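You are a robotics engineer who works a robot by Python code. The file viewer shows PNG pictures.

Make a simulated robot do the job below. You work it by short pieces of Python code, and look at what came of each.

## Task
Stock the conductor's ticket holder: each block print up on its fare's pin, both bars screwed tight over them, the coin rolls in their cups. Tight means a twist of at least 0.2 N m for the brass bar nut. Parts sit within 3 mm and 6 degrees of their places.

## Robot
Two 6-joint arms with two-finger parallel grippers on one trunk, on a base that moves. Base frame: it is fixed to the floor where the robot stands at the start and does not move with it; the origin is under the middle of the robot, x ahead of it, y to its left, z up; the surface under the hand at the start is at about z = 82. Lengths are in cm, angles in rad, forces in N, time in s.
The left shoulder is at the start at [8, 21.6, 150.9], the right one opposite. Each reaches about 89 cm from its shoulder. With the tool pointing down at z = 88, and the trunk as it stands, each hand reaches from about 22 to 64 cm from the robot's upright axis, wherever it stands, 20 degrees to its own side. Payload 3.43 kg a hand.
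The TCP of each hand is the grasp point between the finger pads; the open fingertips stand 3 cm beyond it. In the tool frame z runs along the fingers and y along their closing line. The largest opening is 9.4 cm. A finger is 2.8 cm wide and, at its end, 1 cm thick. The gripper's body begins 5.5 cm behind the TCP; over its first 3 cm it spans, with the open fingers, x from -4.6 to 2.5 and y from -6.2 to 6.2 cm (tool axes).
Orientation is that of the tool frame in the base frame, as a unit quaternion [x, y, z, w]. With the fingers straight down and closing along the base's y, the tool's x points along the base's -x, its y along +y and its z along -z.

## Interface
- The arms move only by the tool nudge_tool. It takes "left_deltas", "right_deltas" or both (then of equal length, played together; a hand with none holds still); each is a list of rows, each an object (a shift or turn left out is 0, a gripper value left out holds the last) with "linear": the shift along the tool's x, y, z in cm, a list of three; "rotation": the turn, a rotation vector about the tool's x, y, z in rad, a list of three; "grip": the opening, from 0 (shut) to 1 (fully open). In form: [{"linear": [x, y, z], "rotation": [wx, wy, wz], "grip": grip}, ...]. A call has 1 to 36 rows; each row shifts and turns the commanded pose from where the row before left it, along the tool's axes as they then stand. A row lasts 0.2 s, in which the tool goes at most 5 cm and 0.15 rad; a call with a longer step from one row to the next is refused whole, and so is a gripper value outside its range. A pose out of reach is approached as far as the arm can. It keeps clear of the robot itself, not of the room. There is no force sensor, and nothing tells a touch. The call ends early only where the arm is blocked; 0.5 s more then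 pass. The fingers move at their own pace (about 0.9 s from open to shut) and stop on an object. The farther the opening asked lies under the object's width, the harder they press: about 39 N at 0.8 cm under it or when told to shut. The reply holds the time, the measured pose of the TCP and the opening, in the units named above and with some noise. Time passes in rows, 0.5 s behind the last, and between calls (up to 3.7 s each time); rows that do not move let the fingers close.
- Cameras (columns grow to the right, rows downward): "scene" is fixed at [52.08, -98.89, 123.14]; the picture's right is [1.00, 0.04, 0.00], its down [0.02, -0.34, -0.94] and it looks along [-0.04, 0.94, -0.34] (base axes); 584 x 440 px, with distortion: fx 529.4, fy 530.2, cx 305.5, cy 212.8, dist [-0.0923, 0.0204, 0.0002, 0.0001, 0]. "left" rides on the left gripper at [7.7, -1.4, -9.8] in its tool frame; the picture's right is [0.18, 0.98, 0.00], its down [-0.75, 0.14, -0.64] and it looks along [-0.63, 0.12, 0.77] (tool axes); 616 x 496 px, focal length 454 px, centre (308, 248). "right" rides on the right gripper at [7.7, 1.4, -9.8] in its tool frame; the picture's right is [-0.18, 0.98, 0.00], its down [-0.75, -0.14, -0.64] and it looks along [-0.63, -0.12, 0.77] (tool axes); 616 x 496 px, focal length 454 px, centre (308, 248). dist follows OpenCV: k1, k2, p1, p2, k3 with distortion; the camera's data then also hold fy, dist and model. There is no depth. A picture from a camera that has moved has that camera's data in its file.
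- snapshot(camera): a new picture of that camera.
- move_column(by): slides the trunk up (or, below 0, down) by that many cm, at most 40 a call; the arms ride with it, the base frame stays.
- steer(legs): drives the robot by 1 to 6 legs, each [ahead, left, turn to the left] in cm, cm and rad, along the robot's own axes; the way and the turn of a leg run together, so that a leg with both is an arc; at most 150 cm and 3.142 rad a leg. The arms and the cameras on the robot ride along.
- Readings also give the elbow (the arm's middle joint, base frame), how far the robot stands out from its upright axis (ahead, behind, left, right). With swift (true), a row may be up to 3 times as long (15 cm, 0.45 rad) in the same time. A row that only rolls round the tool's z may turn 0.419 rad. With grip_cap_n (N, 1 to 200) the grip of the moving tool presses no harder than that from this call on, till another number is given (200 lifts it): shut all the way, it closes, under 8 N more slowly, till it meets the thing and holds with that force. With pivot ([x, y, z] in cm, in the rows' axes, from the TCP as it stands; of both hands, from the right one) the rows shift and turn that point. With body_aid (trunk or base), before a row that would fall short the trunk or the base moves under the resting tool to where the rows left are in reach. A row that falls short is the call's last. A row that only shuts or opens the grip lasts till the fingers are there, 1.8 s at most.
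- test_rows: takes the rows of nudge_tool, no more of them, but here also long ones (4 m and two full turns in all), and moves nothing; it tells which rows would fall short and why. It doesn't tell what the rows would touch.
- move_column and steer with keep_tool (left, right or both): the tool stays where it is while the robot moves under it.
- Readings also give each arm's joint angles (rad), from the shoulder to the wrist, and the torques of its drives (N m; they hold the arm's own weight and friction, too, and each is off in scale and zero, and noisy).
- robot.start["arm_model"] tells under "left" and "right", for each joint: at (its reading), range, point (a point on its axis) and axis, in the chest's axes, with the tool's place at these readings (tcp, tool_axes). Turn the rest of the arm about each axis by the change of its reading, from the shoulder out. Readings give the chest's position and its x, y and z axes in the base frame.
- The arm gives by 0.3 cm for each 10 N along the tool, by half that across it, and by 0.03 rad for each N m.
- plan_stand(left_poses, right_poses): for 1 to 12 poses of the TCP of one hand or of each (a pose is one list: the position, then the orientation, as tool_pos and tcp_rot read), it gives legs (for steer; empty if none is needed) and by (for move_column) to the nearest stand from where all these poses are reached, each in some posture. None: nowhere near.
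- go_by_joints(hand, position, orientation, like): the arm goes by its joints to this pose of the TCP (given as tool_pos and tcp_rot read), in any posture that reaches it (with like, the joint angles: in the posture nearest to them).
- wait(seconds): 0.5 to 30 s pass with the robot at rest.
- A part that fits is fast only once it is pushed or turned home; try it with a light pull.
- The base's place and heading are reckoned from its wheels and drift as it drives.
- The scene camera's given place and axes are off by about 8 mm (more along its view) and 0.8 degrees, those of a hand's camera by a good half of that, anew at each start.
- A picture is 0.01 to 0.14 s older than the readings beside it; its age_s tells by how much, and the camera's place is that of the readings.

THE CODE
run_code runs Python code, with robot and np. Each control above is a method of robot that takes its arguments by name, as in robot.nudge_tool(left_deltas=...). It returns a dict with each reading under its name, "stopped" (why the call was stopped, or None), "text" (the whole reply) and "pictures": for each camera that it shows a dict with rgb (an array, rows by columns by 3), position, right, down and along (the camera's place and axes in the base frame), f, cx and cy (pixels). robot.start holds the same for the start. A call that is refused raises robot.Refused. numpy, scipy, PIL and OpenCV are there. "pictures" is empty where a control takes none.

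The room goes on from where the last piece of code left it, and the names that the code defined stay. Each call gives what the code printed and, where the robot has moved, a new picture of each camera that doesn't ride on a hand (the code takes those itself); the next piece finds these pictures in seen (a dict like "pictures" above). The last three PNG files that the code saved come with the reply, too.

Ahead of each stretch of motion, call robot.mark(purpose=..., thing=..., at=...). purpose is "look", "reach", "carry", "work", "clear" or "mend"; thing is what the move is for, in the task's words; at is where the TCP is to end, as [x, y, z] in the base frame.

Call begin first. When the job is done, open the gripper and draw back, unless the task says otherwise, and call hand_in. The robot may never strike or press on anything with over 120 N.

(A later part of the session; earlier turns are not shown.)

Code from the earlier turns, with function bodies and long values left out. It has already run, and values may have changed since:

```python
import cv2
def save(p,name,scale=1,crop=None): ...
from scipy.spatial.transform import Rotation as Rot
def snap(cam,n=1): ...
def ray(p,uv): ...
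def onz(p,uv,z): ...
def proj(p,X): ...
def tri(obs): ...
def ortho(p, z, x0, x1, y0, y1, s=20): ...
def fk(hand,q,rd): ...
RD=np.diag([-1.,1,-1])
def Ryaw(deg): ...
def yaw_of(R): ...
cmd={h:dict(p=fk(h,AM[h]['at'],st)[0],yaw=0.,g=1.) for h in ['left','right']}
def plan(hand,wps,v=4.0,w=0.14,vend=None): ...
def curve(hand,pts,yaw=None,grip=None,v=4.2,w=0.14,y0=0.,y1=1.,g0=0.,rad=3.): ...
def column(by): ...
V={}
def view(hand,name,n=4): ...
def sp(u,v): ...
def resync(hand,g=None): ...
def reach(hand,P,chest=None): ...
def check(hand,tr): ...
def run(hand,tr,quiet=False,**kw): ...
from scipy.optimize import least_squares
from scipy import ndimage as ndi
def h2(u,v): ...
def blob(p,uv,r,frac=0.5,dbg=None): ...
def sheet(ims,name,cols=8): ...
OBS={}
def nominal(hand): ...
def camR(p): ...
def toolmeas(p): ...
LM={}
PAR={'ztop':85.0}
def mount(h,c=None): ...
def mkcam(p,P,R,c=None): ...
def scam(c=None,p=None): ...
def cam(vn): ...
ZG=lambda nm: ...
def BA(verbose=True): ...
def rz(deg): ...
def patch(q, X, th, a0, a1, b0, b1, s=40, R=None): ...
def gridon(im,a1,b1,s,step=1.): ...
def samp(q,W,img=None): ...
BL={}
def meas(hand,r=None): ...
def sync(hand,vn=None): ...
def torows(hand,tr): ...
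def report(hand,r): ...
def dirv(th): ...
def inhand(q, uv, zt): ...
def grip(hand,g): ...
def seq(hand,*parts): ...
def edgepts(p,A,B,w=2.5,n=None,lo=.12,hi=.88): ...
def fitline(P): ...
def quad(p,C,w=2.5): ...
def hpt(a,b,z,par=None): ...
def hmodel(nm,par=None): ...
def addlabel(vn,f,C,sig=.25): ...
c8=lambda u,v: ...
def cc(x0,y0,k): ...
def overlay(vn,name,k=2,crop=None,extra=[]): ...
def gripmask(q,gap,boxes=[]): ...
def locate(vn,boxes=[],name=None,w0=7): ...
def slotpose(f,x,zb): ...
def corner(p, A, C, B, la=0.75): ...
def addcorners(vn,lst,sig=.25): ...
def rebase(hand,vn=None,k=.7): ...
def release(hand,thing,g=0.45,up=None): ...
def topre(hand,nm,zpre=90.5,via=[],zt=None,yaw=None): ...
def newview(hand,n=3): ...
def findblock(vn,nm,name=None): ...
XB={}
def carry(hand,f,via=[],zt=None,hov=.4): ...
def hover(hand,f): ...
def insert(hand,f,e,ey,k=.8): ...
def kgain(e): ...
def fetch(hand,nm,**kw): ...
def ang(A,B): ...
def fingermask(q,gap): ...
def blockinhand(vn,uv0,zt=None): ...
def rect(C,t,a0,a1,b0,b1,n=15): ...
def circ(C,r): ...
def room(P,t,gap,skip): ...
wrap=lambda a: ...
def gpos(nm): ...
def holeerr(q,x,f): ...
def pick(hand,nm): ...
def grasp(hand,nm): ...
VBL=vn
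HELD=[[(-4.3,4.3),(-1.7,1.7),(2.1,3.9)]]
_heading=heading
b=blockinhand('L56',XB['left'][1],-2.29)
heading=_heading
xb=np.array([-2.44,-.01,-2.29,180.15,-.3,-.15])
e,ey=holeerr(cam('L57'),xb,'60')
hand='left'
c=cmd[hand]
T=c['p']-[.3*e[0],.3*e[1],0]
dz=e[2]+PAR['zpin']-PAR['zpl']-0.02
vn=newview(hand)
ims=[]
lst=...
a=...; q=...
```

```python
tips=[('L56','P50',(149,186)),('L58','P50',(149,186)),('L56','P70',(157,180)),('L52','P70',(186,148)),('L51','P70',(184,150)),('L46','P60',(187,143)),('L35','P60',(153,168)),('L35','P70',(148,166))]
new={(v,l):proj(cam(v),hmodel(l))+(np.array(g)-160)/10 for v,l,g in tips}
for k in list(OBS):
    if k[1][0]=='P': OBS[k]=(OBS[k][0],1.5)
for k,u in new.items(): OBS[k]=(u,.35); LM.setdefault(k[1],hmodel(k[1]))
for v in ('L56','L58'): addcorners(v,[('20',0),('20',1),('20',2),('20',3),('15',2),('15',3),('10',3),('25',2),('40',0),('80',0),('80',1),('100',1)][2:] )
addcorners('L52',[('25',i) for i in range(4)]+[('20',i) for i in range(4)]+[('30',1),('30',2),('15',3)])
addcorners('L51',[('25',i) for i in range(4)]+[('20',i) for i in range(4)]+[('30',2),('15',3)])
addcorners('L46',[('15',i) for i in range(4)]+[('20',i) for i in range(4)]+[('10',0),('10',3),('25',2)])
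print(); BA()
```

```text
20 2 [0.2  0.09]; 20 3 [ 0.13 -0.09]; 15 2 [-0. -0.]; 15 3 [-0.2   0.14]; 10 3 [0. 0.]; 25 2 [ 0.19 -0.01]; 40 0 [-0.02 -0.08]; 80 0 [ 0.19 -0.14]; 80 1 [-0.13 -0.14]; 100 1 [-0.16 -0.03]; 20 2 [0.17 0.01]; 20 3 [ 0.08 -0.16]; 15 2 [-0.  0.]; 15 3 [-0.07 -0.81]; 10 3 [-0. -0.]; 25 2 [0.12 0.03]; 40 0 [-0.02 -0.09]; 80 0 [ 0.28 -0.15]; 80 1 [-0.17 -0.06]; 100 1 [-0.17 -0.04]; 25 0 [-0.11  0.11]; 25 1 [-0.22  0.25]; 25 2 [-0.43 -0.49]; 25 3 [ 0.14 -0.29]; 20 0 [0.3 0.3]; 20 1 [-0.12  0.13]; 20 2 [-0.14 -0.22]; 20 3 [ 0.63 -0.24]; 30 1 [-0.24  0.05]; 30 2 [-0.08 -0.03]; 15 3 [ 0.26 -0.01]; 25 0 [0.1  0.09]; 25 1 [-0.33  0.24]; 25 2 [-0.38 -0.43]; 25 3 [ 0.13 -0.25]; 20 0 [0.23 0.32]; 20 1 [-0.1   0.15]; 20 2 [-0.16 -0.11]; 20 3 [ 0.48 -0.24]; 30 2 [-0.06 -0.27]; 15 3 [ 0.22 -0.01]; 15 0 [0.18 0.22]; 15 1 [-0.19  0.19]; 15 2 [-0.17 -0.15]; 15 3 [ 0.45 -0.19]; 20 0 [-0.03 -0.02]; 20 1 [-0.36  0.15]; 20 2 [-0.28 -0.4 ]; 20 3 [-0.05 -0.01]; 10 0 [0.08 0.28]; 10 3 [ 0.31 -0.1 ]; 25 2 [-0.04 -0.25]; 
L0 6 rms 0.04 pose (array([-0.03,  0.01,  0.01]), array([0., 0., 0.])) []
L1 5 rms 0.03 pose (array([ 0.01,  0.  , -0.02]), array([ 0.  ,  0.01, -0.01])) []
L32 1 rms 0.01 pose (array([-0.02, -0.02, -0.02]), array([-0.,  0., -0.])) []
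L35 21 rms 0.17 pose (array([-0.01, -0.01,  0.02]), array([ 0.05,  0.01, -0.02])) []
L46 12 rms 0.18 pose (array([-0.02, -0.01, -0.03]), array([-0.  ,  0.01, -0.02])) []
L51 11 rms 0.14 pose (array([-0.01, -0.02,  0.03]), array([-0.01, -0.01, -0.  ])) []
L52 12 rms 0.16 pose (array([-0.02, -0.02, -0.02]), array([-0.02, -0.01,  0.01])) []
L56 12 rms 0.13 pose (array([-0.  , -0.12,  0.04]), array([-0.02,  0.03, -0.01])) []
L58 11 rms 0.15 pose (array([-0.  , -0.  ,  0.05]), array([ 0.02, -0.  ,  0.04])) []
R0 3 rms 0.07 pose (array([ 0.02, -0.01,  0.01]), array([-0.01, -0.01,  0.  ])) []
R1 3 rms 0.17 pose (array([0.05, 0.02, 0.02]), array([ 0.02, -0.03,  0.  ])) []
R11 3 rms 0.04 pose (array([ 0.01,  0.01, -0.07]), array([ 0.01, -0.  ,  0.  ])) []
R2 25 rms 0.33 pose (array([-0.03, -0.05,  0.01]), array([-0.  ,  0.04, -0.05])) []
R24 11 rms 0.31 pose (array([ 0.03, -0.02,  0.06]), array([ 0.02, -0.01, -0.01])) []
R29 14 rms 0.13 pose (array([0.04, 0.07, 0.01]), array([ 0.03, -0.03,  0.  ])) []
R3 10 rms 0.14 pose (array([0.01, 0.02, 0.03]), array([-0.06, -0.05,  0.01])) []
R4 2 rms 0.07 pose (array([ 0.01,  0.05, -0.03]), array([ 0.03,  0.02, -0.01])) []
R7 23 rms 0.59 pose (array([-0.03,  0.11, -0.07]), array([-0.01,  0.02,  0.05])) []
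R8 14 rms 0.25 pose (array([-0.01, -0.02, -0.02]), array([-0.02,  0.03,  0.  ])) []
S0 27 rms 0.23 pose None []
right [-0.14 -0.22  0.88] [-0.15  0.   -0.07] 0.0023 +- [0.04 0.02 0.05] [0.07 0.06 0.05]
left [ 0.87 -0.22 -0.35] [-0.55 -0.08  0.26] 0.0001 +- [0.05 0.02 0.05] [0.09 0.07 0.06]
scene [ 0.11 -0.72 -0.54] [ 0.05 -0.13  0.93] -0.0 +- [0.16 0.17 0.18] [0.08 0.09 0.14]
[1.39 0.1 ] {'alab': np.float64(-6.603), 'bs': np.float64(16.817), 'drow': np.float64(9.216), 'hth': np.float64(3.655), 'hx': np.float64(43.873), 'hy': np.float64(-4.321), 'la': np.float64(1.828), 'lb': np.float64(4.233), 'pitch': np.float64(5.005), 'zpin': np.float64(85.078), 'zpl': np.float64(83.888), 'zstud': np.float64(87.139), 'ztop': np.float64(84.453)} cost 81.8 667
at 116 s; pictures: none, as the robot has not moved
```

```python
def blockinhand(vn,uv0,zt=None):
    p=V[vn]; q=mkcam(p,np.zeros(3),RD); zt=-2.3 if zt is None else zt
    H=onz(q,uv0,zt); flip=H[0]<0; U=proj(q,[H,H+[0,.33,0]]); uv,wh=blob(p,uv0,np.linalg.norm(U[1]-U[0])*.95); g=p['rgb'].astype(np.float32).mean(2)
    H=onz(q,uv,zt); m=fingermask(q,3.1); x=np.r_[H,180. if flip else 0,0,0]
    segs=[((-5.18,-1.3),(-5.18,1.3)),((-.97,-1.3),(-.97,1.3)),((-5.05,-1.43),(-1.1,-1.43)),((-5.05,1.43),(-1.1,1.43))]
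    def toblock(x,U):
        R=Rot.from_euler('zyx',x[3:6],degrees=True).as_matrix(); d=ray(q,U)@R; o=(q['position']-x[:3])@R; return (o+d*(-o[2]/d[:,2])[:,None])[:,:2]
    for it in range(3):
        pts=[]; R=Rot.from_euler('zyx',x[3:6],degrees=True).as_matrix()
        for A,B in segs:
            for t in np.linspace(0,1,16):
                M=np.array(A)*(1-t)+np.array(B)*t; n=np.array([1.,0]) if A[0]==B[0] else np.array([0,1.]); s=np.linspace(-.14,.14,45)
                W=np.c_[M+s[:,None]*n,0*s]@R.T+x[:3]; val,u=samp(q,W,g); val=ndi.gaussian_filter1d(val,2.5); k=val.argmin()
                if u[k,1]<2 or m[int(u[k,1]),int(u[k,0])]: continue
                if 3<k<41 and min(val[:k].max(),val[k:].max())-val[k]>5: pts.append((u[k],n,M@n))
        U=np.array([a for a,_,_ in pts]);N=np.array([a for _,a,_ in pts]);D=np.array([a for _,_,a in pts])
        def res(x): return np.r_[((toblock(x,U)*N).sum(1)-D)/.015,toblock(x,uv)[0]/.006,x[4:6]/(.3 if it==0 else 1.5)]
        s=least_squares(res,x,loss='soft_l1'); x=s.x
    return x,len(pts),np.sqrt(np.mean(s.fun[:-4]**2))*.015,H,uv
for v in ('L55','L56','L58'):
    b=blockinhand(v,np.array([324.2,136.2]),-2.29); print(v,b[:3], holeerr(cam(v),b[0],'60') if v!='L55' else '')
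for v,f in (('L37','50'),('L42','70'),('L47','20'),('L52','25'),('R30','40'),('R25','10'),('R20','15')):
    q=locate(v,HELD); q0=mkcam(V[v],np.zeros(3),RD); H=hmodel('P'+f); H[2]=85.3; b=blockinhand(v,proj(q,H)); print(v,b[0],holeerr(q,b[0],f))
xb=blockinhand('L56',np.array([324.2,136.2]),-2.29)[0]; XB['left']=(xb,np.array([324.2,136.2]))
e0=holeerr(cam('L56'),xb,'60')[0]; c=cmd['left']
robot.mark(purpose='mend',thing='ticket block 60',at=[41.25,-2.0,87.7])
run('left',plan('left',[(c['p']+[0,0,1.0],None,None,.6),(c['p']+[-.6*e0[0],0.03,1.3],None,None,.4)]))
e,ey=hover('left','60')
```

```text
L55 (array([ -2.45,  -0.02,  -2.26, 180.27,  -0.29,  -0.11]), 51, np.float64(0.005539233207679279)) 
L56 (array([ -2.46,  -0.01,  -2.26, 180.13,  -0.26,  -0.24]), 48, np.float64(0.0060115281386434165)) (array([0.12, 0.09, 0.28]), np.float64(0.014995129977108945))
L58 (array([ -2.46,  -0.01,  -2.23, 180.04,   0.01,  -0.35]), 47, np.float64(0.005020682498662026)) (array([ 0.2 , -0.06, -0.03]), np.float64(0.08071058757218452))
L37 edge pts 183 {'15': 21, '20': 39, '40': 56, '10': 11, '60': 14, '50': 42} med err 0.16 out 0 shift [-0.01 -0.03  0.03] [ 0.13 -0.15 -0.02]
L37 [ 2.65 -0.04 -2.3  -0.68 -0.3  -0.19] (array([ 0.12, -0.06, -1.17]), np.float64(0.08637443086320218))
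L42 edge pts 279 {'80': 41, '20': 12, '5': 23, '70': 42, '10': 21, '25': 19, '60': 56, '30': 31, '50': 20, '100': 14} med err 0.09 out 3 shift [-0.03 -0.02 -0.02] [-0.07  0.06  0.01]
L42 [ 2.46  0.   -2.28  0.25 -0.38 -0.18] (array([ 0.11, -0.08, -1.24]), np.float64(-0.20034852528189617))
L47 edge pts 150 {'10': 23, '25': 29, '20': 42, '15': 56} med err 0.09 out 0 shift [-0.04 -0.04  0.02] [-0.03 -0.01  0.01]
L47 [ 2.71 -0.02 -2.29 -0.22 -0.2  -0.41] (array([ 0.06, -0.05, -1.2 ]), np.float64(-0.023106104690896245))
L52 edge pts 141 {'30': 26, '25': 38, '20': 56, '15': 21} med err 0.08 out 0 shift [-0.02 -0.02 -0.02] [-0.02 -0.02  0.02]
L52 [ 2.66 -0.02 -2.23 -0.26 -0.47  0.03] (array([-0.01, -0.01, -1.24]), np.float64(-0.18182435011135567))
R30 edge pts 175 {'15': 25, '20': 27, '40': 32, '5': 17, '60': 18, '50': 56} med err 0.13 out 0 shift [-0.01  0.02 -0.01] [ 0.06  0.03 -0.01]
R30 [ 3.05  0.01 -2.19  0.37 -0.46 -0.22] (array([-0.03, -0.03, -1.09]), np.float64(0.019238011201281324))
R25 edge pts 134 {'10': 33, '20': 18, '5': 31, '15': 52} med err 0.11 out 0 shift [ 0.08 -0.01 -0.06] [ 0.06 -0.   -0.02]
R25 [ 2.73 -0.   -2.34  0.22 -0.12  0.23] (array([ 0.02, -0.09, -1.13]), np.float64(0.0218796716894758))
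R20 edge pts 141 {'20': 56, '15': 37, '5': 3, '10': 30, '25': 15} med err 0.13 out 0 shift [-0.02  0.01 -0.03] [-0.08  0.01  0.05]
R20 [ 2.51  0.01 -2.31  0.28 -0.15  0.11] (array([-0.06,  0.07, -1.17]), np.float64(0.0923873835423592))
left t 116.7 stop None cmd [41.21 -2.   89.04] -176.62 err [ 0.09 -0.14  0.07] rot [ 0.05 -0.1   0.14] gap 3.09 chest 142.86
   q [-0.618, 0.147, 0.0, 1.607, -0.002, -1.754, -2.461] tq [-0.07, 11.68, 0.22, 5.95, -0.08, 0.13, -0.02]
L59 edge pts 229 {'80': 23, '15': 35, '20': 56, '40': 29, '10': 20, '25': 25, '50': 19, '100': 22} med err 0.11 out 0 shift [ 0.   -0.06  0.  ] [ 0.05 -0.    0.02]
held [ -2.45  -0.01  -2.22 180.01   0.3   -0.27] 47 hole-pin [ 0.06 -0.11  0.5 ] -0.07
at 117 s; pictures: scene, h.png
```

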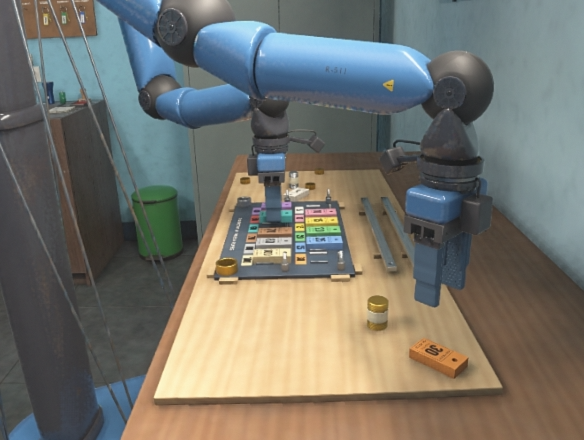

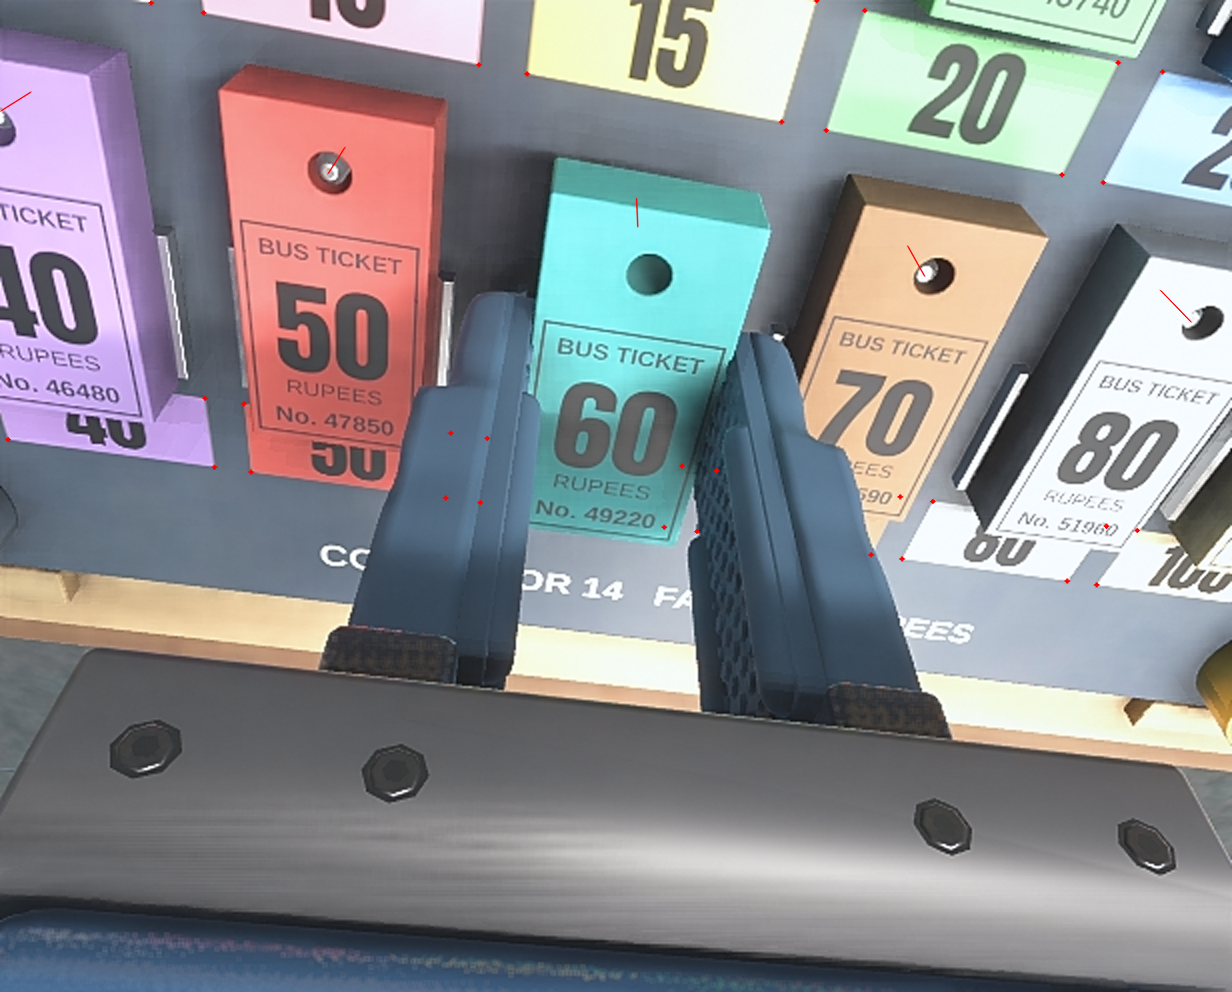

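```python
c=cmd['left']
run('left',plan('left',[(c['p']+[-.05,.05,-.35],None,None,.4)]),quiet=True)
e,ey=hover('left','60')
def down(hand,f,e):
    c=cmd[hand]; dz=e[2]+PAR['zpin']-PAR['zpl']-0.04
    run(hand,plan(hand,[(c['p']-[0,0,dz],None,None,.45)]),quiet=True)
    e2,ey2=hover(hand,f); ok=abs(e2[2]+PAR['zpin']-PAR['zpl'])<.22; print('SEATED' if ok else 'NOT SEATED'); return ok
if np.hypot(*e[:2])<.1: ok=down('left','60',e)
```

```text
L60 edge pts 229 {'80': 27, '15': 36, '20': 56, '40': 29, '10': 20, '25': 21, '50': 19, '100': 21} med err 0.12 out 2 shift [ 0.03 -0.07  0.04] [ 0.07 -0.    0.09]
held [ -2.46  -0.01  -2.2  179.99   0.4   -0.26] 49 hole-pin [0.02 0.01 0.16] -0.07
L61 edge pts 222 {'80': 25, '15': 24, '20': 56, '40': 32, '5': 5, '10': 25, '25': 17, '60': 3, '50': 19, '100': 16} med err 0.12 out 5 shift [0.01 0.01 0.03] [0.07 0.01 0.05]
held [ -2.45  -0.01  -2.23 180.03   0.26  -0.23] 47 hole-pin [ 0.01 -0.01 -1.21] -0.05
SEATED
at 118 s; pictures: scene, h.png
```

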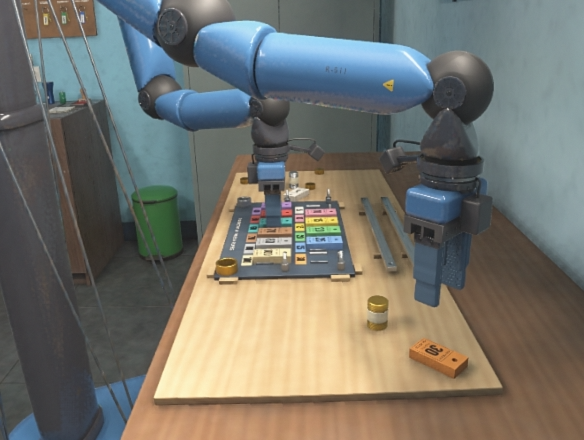

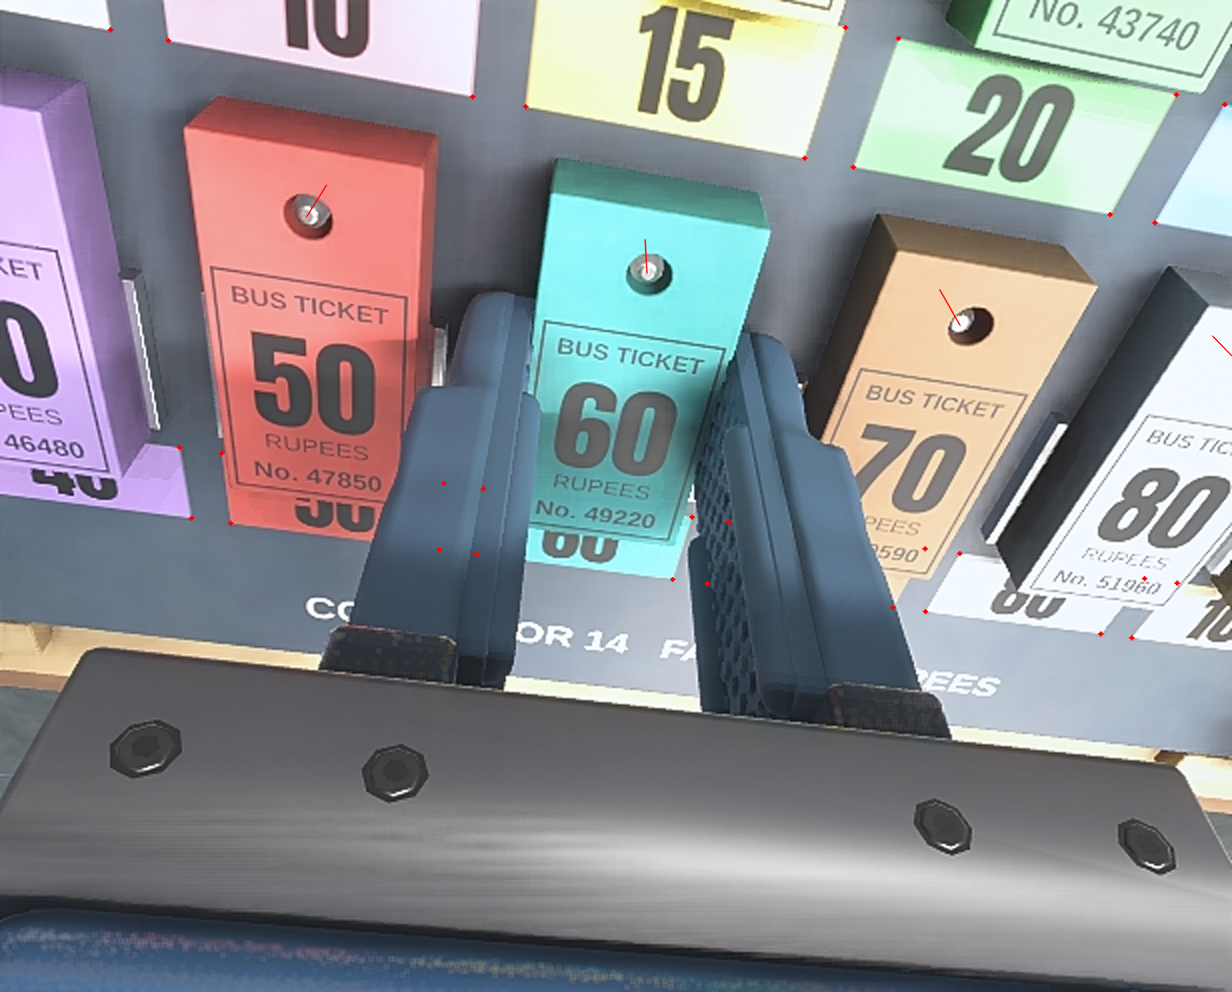

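```python
HELD=[[(-4.3,2.9),(-1.7,1.7),(2.1,3.9)]]
def centre(hand,f,e,ey,h=.15):
    c=cmd[hand]; k=kgain(e)
    run(hand,plan(hand,[(c['p']-[k*e[0],k*e[1],max(0,e[2]-h)],c['yaw']-(ey if abs(ey)>.5 else 0),None,.4)]),quiet=True)
    return hover(hand,f)
def seat(hand,f,e,ey):
    for i in range(3):
        if np.hypot(*e[:2])<.1 and e[2]<.45: return down(hand,f,e)
        e,ey=centre(hand,f,e,ey)
    print('not centred'); return False
release('left','ticket block 60',.42)
BL['5']=(LM['h5'].copy(),-120.)
fetch('left','5')
e,ey=carry('left','5',hov=.5)
```

```text
left t 121.8 stop None cmd [44.58 19.87 90.5 ] -120.0 err [-0.09 -0.04  0.28] rot [-0.15 -0.14  0.1 ] gap 4.58 chest 142.74
   q [-0.045, 0.028, 0.0, 1.801, 0.002, -1.826, -2.047] tq [0.03, 9.91, 0.38, 6.4, -0.02, 0.0, -0.04]
5 hole [43.35 17.65 84.45] moved [0.07 0.03 0.  ] heading -119.8 0.2 score 0.131 size [12.6 14.8] 14.8
5 hole [43.27 17.65 84.45] moved [-0.08  0.01  0.  ] heading -119.8 -0.0 score 0.137 size [13.7 17.3] 17.5
in hand [ 2.63 -0.1  -2.18] 0.0
gap 3.09
held [ 2.65  0.   -2.23  0.08 -0.16  0.08] 53 0.009
left t 128.3 stop None cmd [49.63  8.59 89.21] 3.57 err [ 0.31  0.13 -0.09] rot [-0.05  0.08  0.  ] gap 3.09 chest 142.74
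   q [-0.297, 0.229, 0.0, 1.499, 0.002, -1.728, 0.36] tq [-0.1, 12.68, 0.31, 6.56, -0.03, -0.04, -0.05]
L65 edge pts 102 {'10': 34, '5': 56, '15': 12} med err 0.07 out 0 shift [-0.11  0.07  0.07] [-0.02  0.    0.01]
held [ 2.65 -0.01 -2.22 -0.15 -0.08 -0.09] 53 hole-pin [0.2  0.21 0.5 ] -0.18
at 128 s; pictures: scene, p.png, g.png, h.png
```

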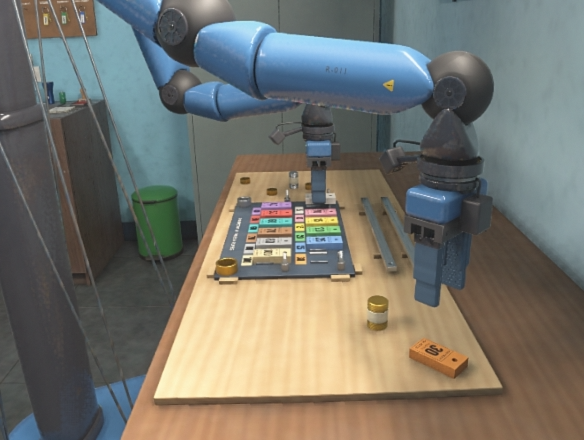

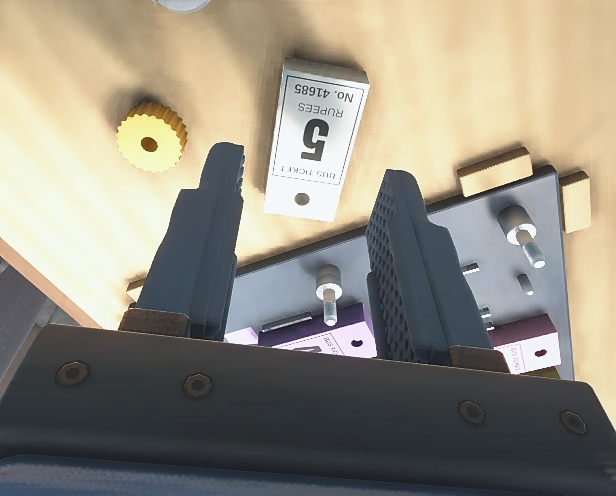

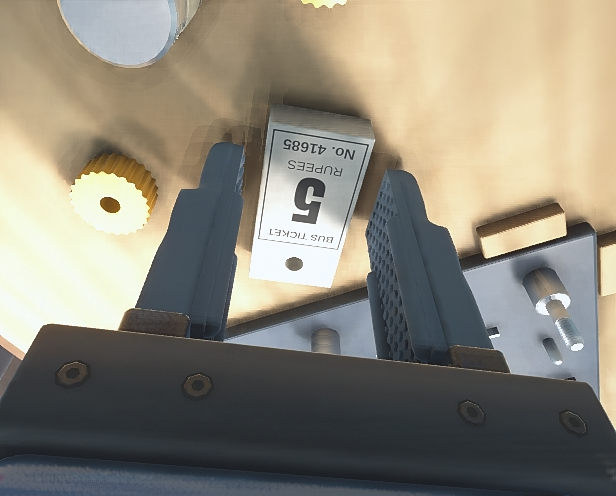

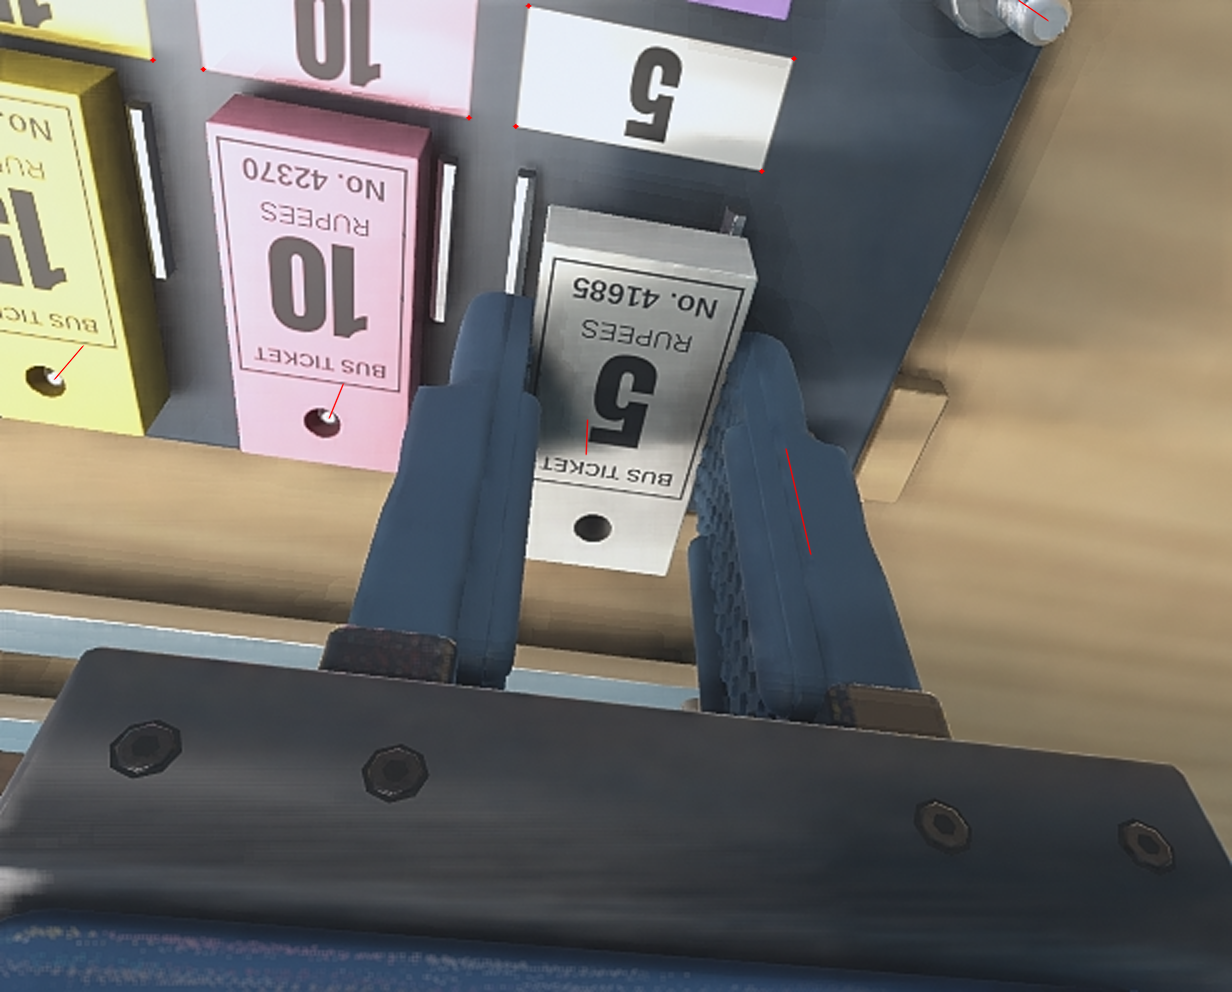

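```python
ok=seat('left','5',e,ey)
```

```text
L66 edge pts 114 {'10': 42, '5': 56, '15': 16} med err 0.08 out 0 shift [-0.06  0.11  0.02] [-0.01 -0.02  0.01]
held [ 2.64 -0.01 -2.22 -0.16 -0.09 -0.11] 55 hole-pin [-0.06 -0.02  0.09] -0.25
L67 edge pts 121 {'10': 48, '5': 56, '15': 17} med err 0.09 out 0 shift [-0.03  0.07  0.11] [-0.02 -0.03  0.  ]
held [ 2.65 -0.01 -2.22 -0.16 -0.16 -0.08] 54 hole-pin [ 0.01 -0.08 -0.98] -0.23
SEATED
at 130 s; pictures: scene, h.png
```

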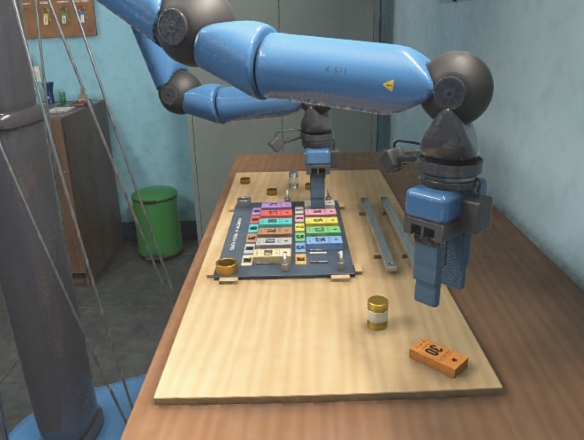

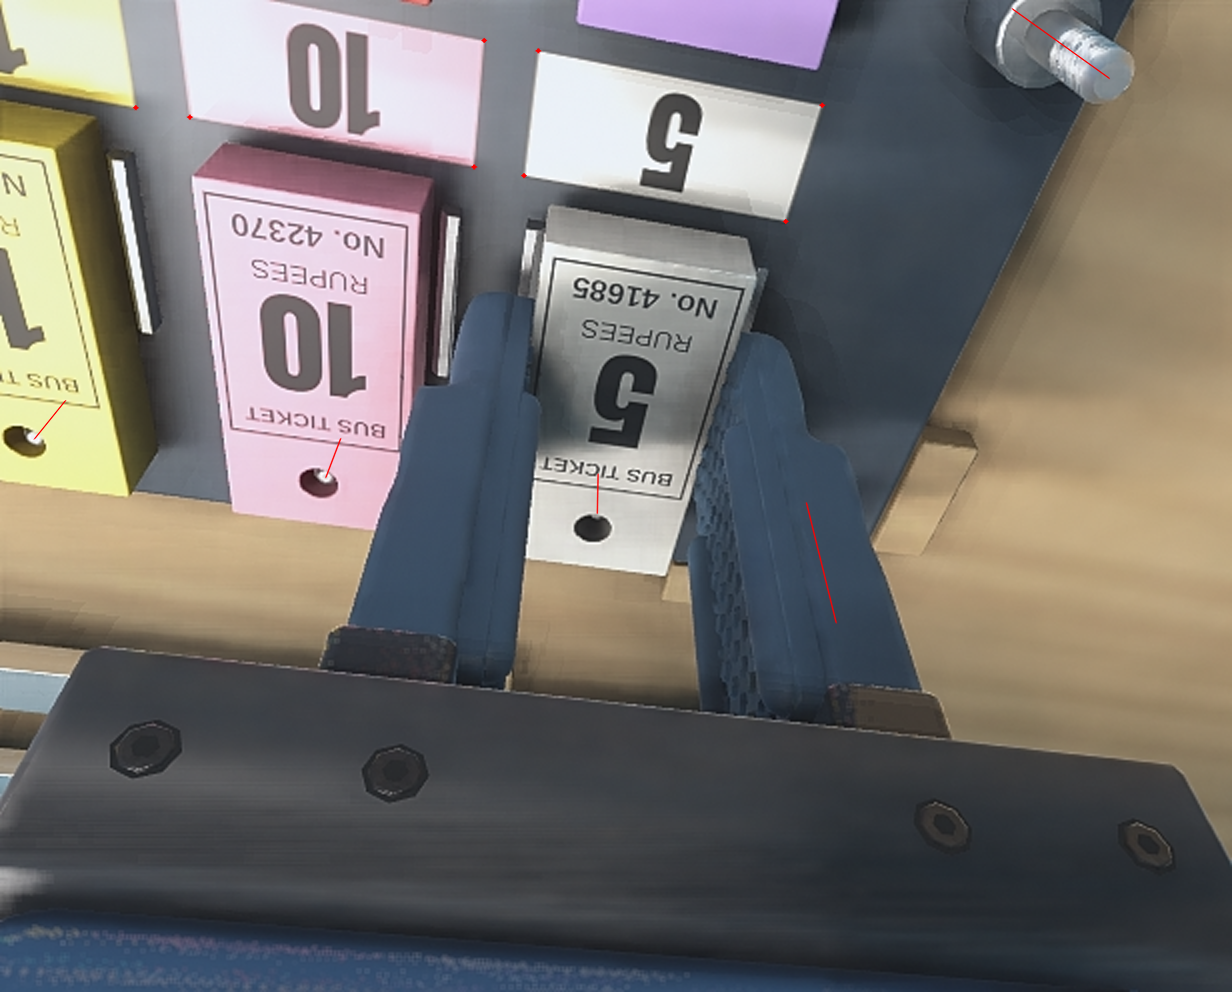

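```python
print(VBL)
def zoom(v,u,K=8,n=320,cross=True,txt=''):
    q=cam(v) if isinstance(v,str) else v; gx,gy=np.meshgrid(u[0]+(np.arange(n)-n//2)/K,u[1]+(np.arange(n)-n//2)/K)
    a=cv2.remap(q['rgb'],gx.astype(np.float32),gy.astype(np.float32),cv2.INTER_CUBIC)
    if cross: a[n//2,::5]=(255,0,0); a[::5,n//2]=(255,0,0)
    cv2.putText(a,(v if isinstance(v,str) else '')+txt,(4,14),0,.5,(0,255,0)); return a
def ringfit(p,uv,ab,w=2.0,n=72,img=None,sel=None):
    """ellipse through the strongest radial edges near a first guess; ab: 2x2 map from the unit circle to pixels"""
    uv=np.array(uv,float); ab=np.array(ab,float); a=np.linspace(0,2*np.pi,n,endpoint=False); im=p['rgb'].astype(np.float32); sc=1.
    for it in range(3):
        D=np.c_[np.cos(a),np.sin(a)]@ab.T*sc; N=D/np.linalg.norm(D,axis=1,keepdims=True); ww=w if it==0 else 1.3; s=np.arange(-ww-1,ww+1.01,.125)
        G=uv+D[:,None]+s[None,:,None]*N[:,None]; v=cv2.remap(im,G[...,0].astype(np.float32),G[...,1].astype(np.float32),cv2.INTER_CUBIC)
        g=np.linalg.norm(ndi.gaussian_filter1d(v,4,axis=1,order=1),axis=2); g[:,:8]=0; g[:,-8:]=0; k=g.argmax(1); E=G[np.arange(n),k]; wt=np.minimum(g.max(1)/np.median(g.max(1)),1)
        Mi=np.linalg.inv(ab); rr=np.sqrt(abs(np.linalg.det(ab)))
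        r=least_squares(lambda x:wt*(np.linalg.norm((E-x[:2])@Mi.T,axis=1)-x[2])*rr/.3,np.r_[uv,sc],loss='cauchy'); uv,sc=r.x[:2],r.x[2]
    return uv,sc,np.median(np.abs(r.fun))*.3
def circmap(q,X,r):
    U=proj(q,[X+[r,0,0],X-[r,0,0],X+[0,r,0],X-[0,r,0]]); return np.c_[(U[0]-U[1])/2,(U[2]-U[3])/2]
def drawring(im,u0,uv,ab,K=8,n=320,col=(0,255,0)):
    a=np.linspace(0,6.283,40); P=(uv+np.c_[np.cos(a),np.sin(a)]@ab.T-u0)*K+n//2
    for x,y in P: cv2.circle(im,(int(x),int(y)),1,col,-1)
    return im
ims=[]
for v,l,g in [('L53','barA_l',h2(289,124)),('L53','barB_l',h2(328,351)),('L54','barA_l',(116,114)),('L54','barB_l',(149,239)),('R24','barA_l',h2(1088,676)),('R0','barA_r',None),('R0','barB_r',None),('R0','barB_l',None),('R1','barA_r',None),('R1','barB_r',None),('R2','barA_r',None),('R2','barB_r',None)]:
    g=OBS[v,l][0] if g is None else np.array(g,float); q=cam(v); X=onz(q,g,84.6); ab=circmap(q,X,.42); uv,sc,er=ringfit(V[v],g,ab); print(v,l,uv,round(sc*.84,3),round(er,2),onz(q,uv,84.6))
    ims.append(drawring(zoom(v,g,txt=l),g,uv,ab*sc)); OBS[v,l]=(uv,.35); LM.setdefault(l,X)
sheet(ims,'a.png',4)
```

```text
L53
L53 barA_l [144.16  62.26] 0.831 0.15 [60.14 13.41 84.6 ]
L53 barB_l [163.74 176.08] 0.821 0.1 [64.67 13.82 84.6 ]
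L54 barA_l [115.27 112.74] 0.83 0.23 [60.15 13.4  84.6 ]
L54 barB_l [148.38 239.31] 0.829 0.14 [64.71 13.8  84.6 ]
R24 barA_l [543.82 337.5 ] 0.783 0.09 [60.23 13.48 84.6 ]
R0 barA_r [143.67  66.56] 0.764 0.07 [ 62.34 -20.13  84.6 ]
R0 barB_r [170.82 120.44] 0.688 0.17 [ 66.85 -19.71  84.6 ]
R0 barB_l [609.42  10.89] 0.808 0.21 [64.71 13.9  84.6 ]
R1 barA_r [265.96 103.89] 0.771 0.07 [ 62.33 -20.11  84.6 ]
R1 barB_r [270.51 157.28] 0.649 0.16 [ 66.83 -19.69  84.6 ]
R2 barA_r [369.38 338.91] 0.69 0.07 [ 62.33 -20.09  84.6 ]
R2 barB_r [340.96 362.89] 0.632 0.23 [ 66.83 -19.71  84.6 ]
at 130 s; pictures: a.png
```

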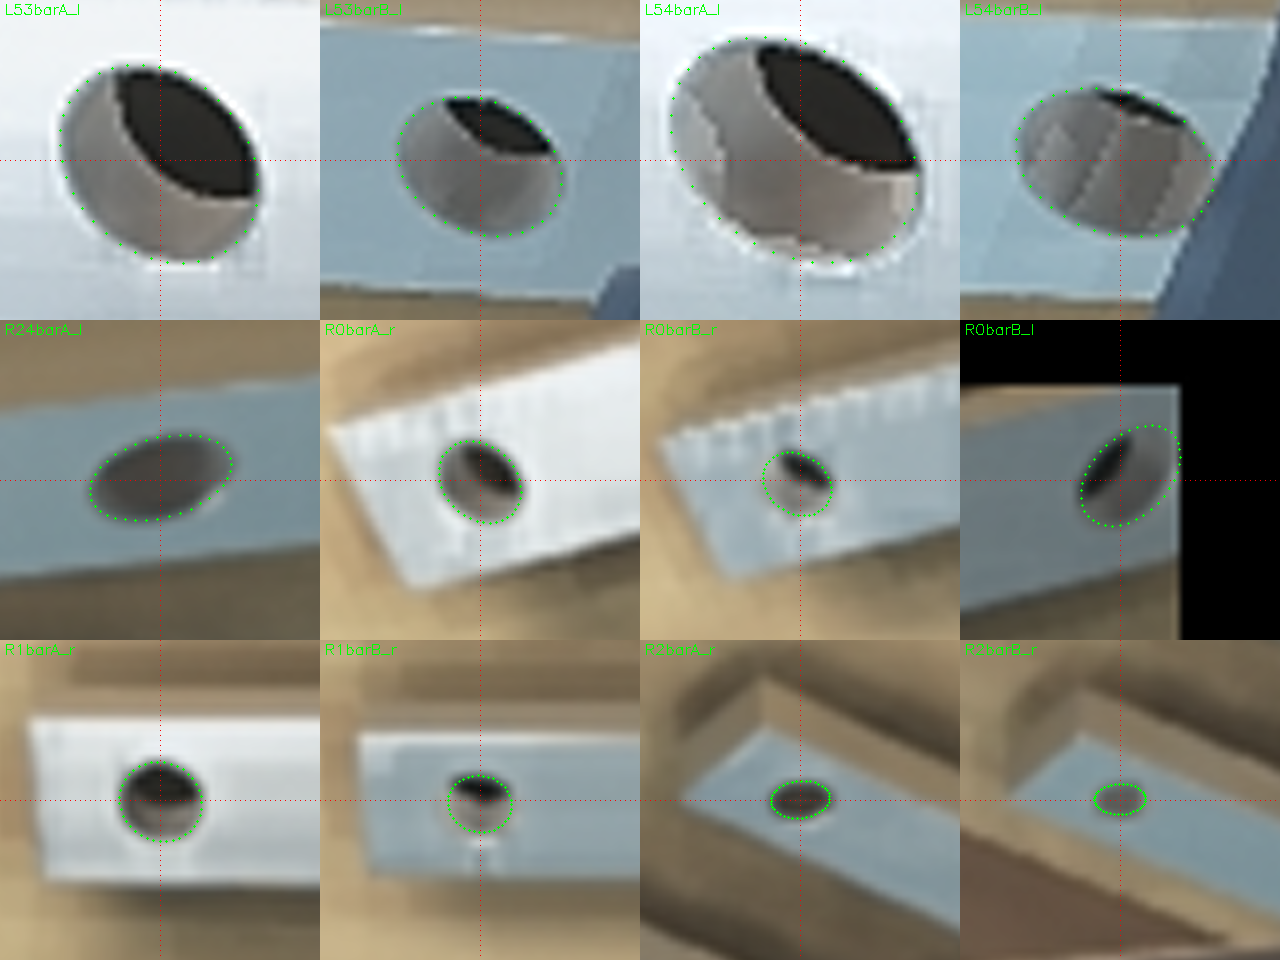

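```python
OBS['L53','h60']=(blob(V['L53'],h2(625,178),9.5)[0],.25); OBS['L54','h60']=(blob(V['L54'],np.array([324.,136.]),11)[0],.25)
BA(False); print({k:LM[k] for k in LM if 'bar' in k})
ims=[]; lst=[('L67','T0l'),('L66','T0l'),('L37','T0l'),('L62','T0l'),('L62','T1l'),('L63','T1l'),('L51','T1r'),('R14','T0r'),('R15','T0r'),('R24','T1l'),('R7','T1r'),('L35','T0l')]
for v,l in lst:
    if v not in ('L62','L63','R24','R7','L35','L51'): locate(v,HELD)
    q=cam(v); X=hmodel(l); u=proj(q,X-[0,0,.6]); a=zoom(v,u,5,cross=False,txt=l)
    for dz,r,col in [(0,.2,(255,0,0)),(-.15,.3,(0,255,0)),(85.3-X[2],.7,(255,255,0))]: drawring(a,u,proj(q,X+[0,0,dz]),circmap(q,X+[0,0,dz],r),5,col=col)
    ims.append(a)
sheet(ims,'a.png',4)
zb=LM['barA_l'][2]; thb=ang(LM['barA_r'],LM['barA_l'])-90; print(thb,ang(LM['barB_r'],LM['barB_l'])-90,np.linalg.norm(LM['barA_r']-LM['barA_l']),np.linalg.norm(LM['barB_r']-LM['barB_l']))
save(np.vstack([gridon(patch(cam('L53'),LM['barA_l'],thb,-2,6.5,-9,3,80),6.5,3,80),gridon(patch(cam('R1'),LM['barA_r'],thb,-2,6.5,-3,9,80),6.5,9,80)]),'b.png')
```

```text
right [-0.15 -0.22  0.89] [-0.14 -0.   -0.08] 0.0022 +- [0.04 0.02 0.05] [0.07 0.06 0.05]
left [ 0.86 -0.21 -0.34] [-0.53 -0.08  0.27] -0.0004 +- [0.04 0.02 0.05] [0.08 0.06 0.05]
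scene [ 0.11 -0.69 -0.56] [ 0.06 -0.14  0.91] 0.0 +- [0.15 0.16 0.18] [0.08 0.09 0.13]
[1.39 0.1 ] {'alab': np.float64(-6.601), 'bs': np.float64(16.815), 'drow': np.float64(9.214), 'hth': np.float64(3.65), 'hx': np.float64(43.873), 'hy': np.float64(-4.323), 'la': np.float64(1.828), 'lb': np.float64(4.233), 'pitch': np.float64(5.005), 'zpin': np.float64(85.078), 'zpl': np.float64(83.888), 'zstud': np.float64(87.139), 'ztop': np.float64(84.459)} cost 82.4 681
{'barA_r': array([ 62.32, -20.11,  84.62]), 'barB_l': array([64.66, 13.85, 84.68]), 'barB_r': array([ 66.83, -19.7 ,  84.59]), 'barA_l': array([60.15, 13.44, 84.65])}
L67 edge pts 121 {'10': 48, '5': 56, '15': 17} med err 0.09 out 0 shift [-0.03  0.07  0.11] [-0.02 -0.03  0.  ]
L66 edge pts 114 {'10': 42, '5': 56, '15': 16} med err 0.08 out 0 shift [-0.06  0.11  0.02] [-0.02 -0.02  0.01]
L37 edge pts 197 {'15': 21, '20': 39, '40': 56, '10': 11, '60': 14, '50': 56} med err 0.15 out 0 shift [-0.01 -0.04  0.03] [ 0.12 -0.14 -0.01]
R14 edge pts 183 {'80': 46, '15': 34, '20': 17, '70': 27, '60': 3, '100': 56} med err 0.09 out 0 shift [ 0.02  0.   -0.08] [0.05 0.02 0.08]
R15 edge pts 177 {'80': 46, '15': 30, '20': 17, '70': 27, '60': 1, '100': 56} med err 0.09 out 0 shift [-0.   -0.01 -0.01] [ 0.05 -0.01  0.05]
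3.696893698925521 3.6969134437668316 33.61898200800133 33.61957141299653
at 130 s; pictures: a.png, b.png
```

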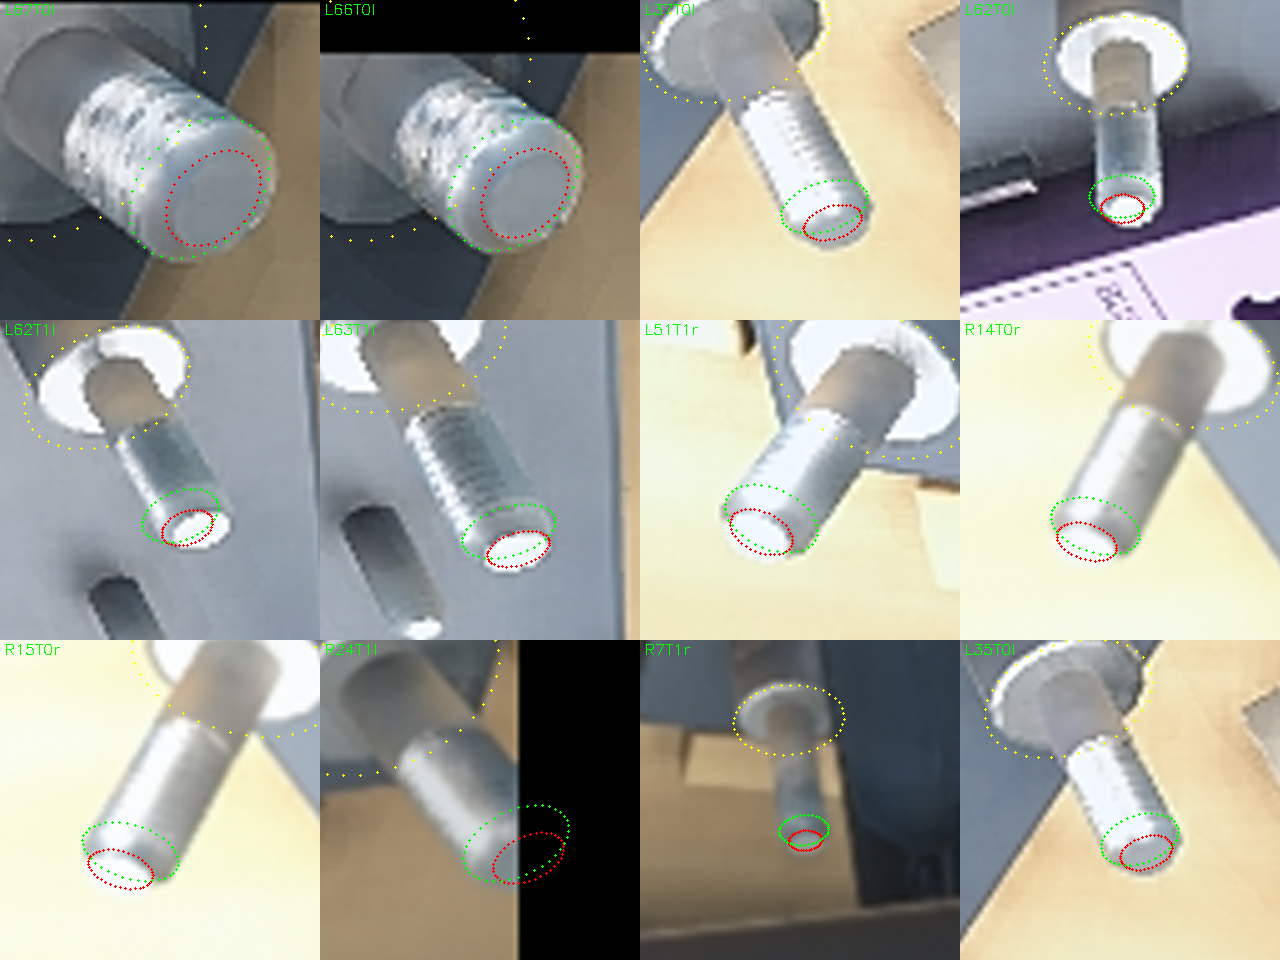

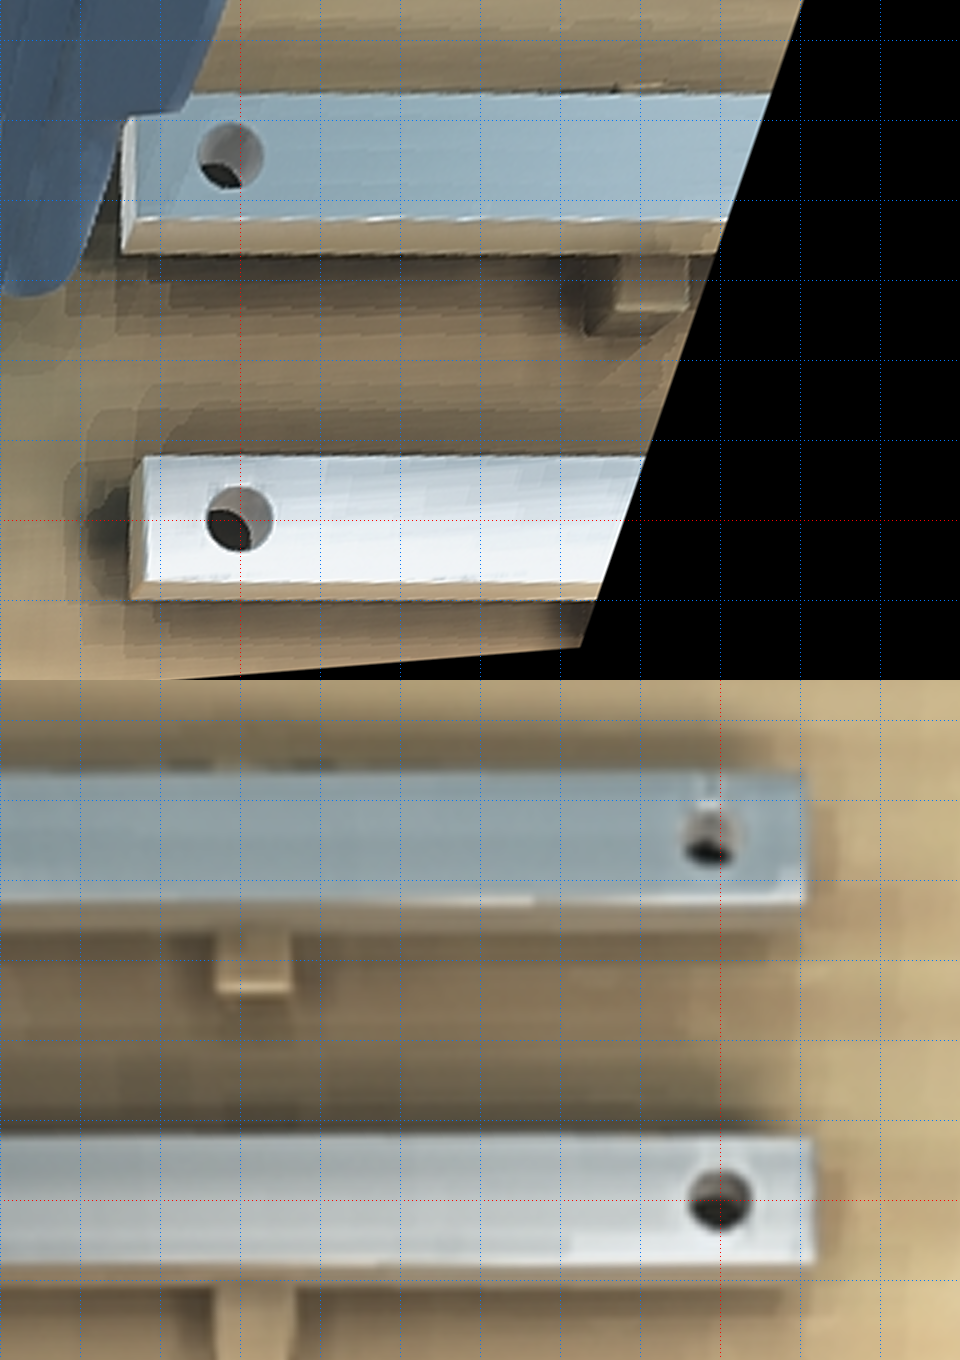

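```python
PAR['zstud']=87.18; DB=3.3; ZBG=87.0; BTH=.62
def barpos(b,hand):
    Hl,Hr=LM[f'bar{b}_l'],LM[f'bar{b}_r']; u=(Hl-Hr)/np.linalg.norm(Hl-Hr); th=ang(Hr,Hl)
    P=(Hl-DB*u) if hand=='left' else (Hr+DB*u); P[2]=ZBG; return P,(th-180 if hand=='left' else th)
release('left','ticket block 5',.42); rebase('left',k=.6)
P,t=barpos('A','left'); c=cmd['left']['p']; print(P,t)
robot.mark(purpose='reach',thing='first bar, left end',at=P.tolist())
tr=curve('left',[[c[0],c[1],93],[P[0],P[1],99.3]],yaw=t,grip=.32,y0=.2,g0=.3); print(check('left',tr))
run('left',tr)
vn=newview('left'); save(V[vn],'a.png',1.5)
vn=newview('right'); H,t,s,uv=findblock(vn,'30'); print(gpos('30'),cam(vn)['P'],yaw_of(cam(vn)['R']))
```

```text
[60.36 10.14 87.  ] -86.30310630107448
(np.float64(58.3042668093953), np.float64(1.8790645733900824))
left t 134.3 stop None cmd [60.36 10.14 99.3 ] -86.3 err [-0.1   0.05 -0.13] rot [-0.19  0.09 -0.01] gap 2.99 chest 142.74
   q [-0.213, 0.548, 0.0, 1.325, 0.003, -1.874, -1.292] tq [-0.09, 18.12, 0.23, 6.56, -0.11, 0.12, 0.0]
30 hole [ 67.19 -46.32  84.46] moved [ 0.07 -0.01 -0.06] heading -42.3 0.0 score 0.142 size [12.2 13.4] 13.2
(array([ 65.21, -44.56,  86.7 ]), np.float64(-42.29999999999976)) [ 65.17 -44.5   95.45] -42.455390948318765
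at 134 s; pictures: scene, a.png
```

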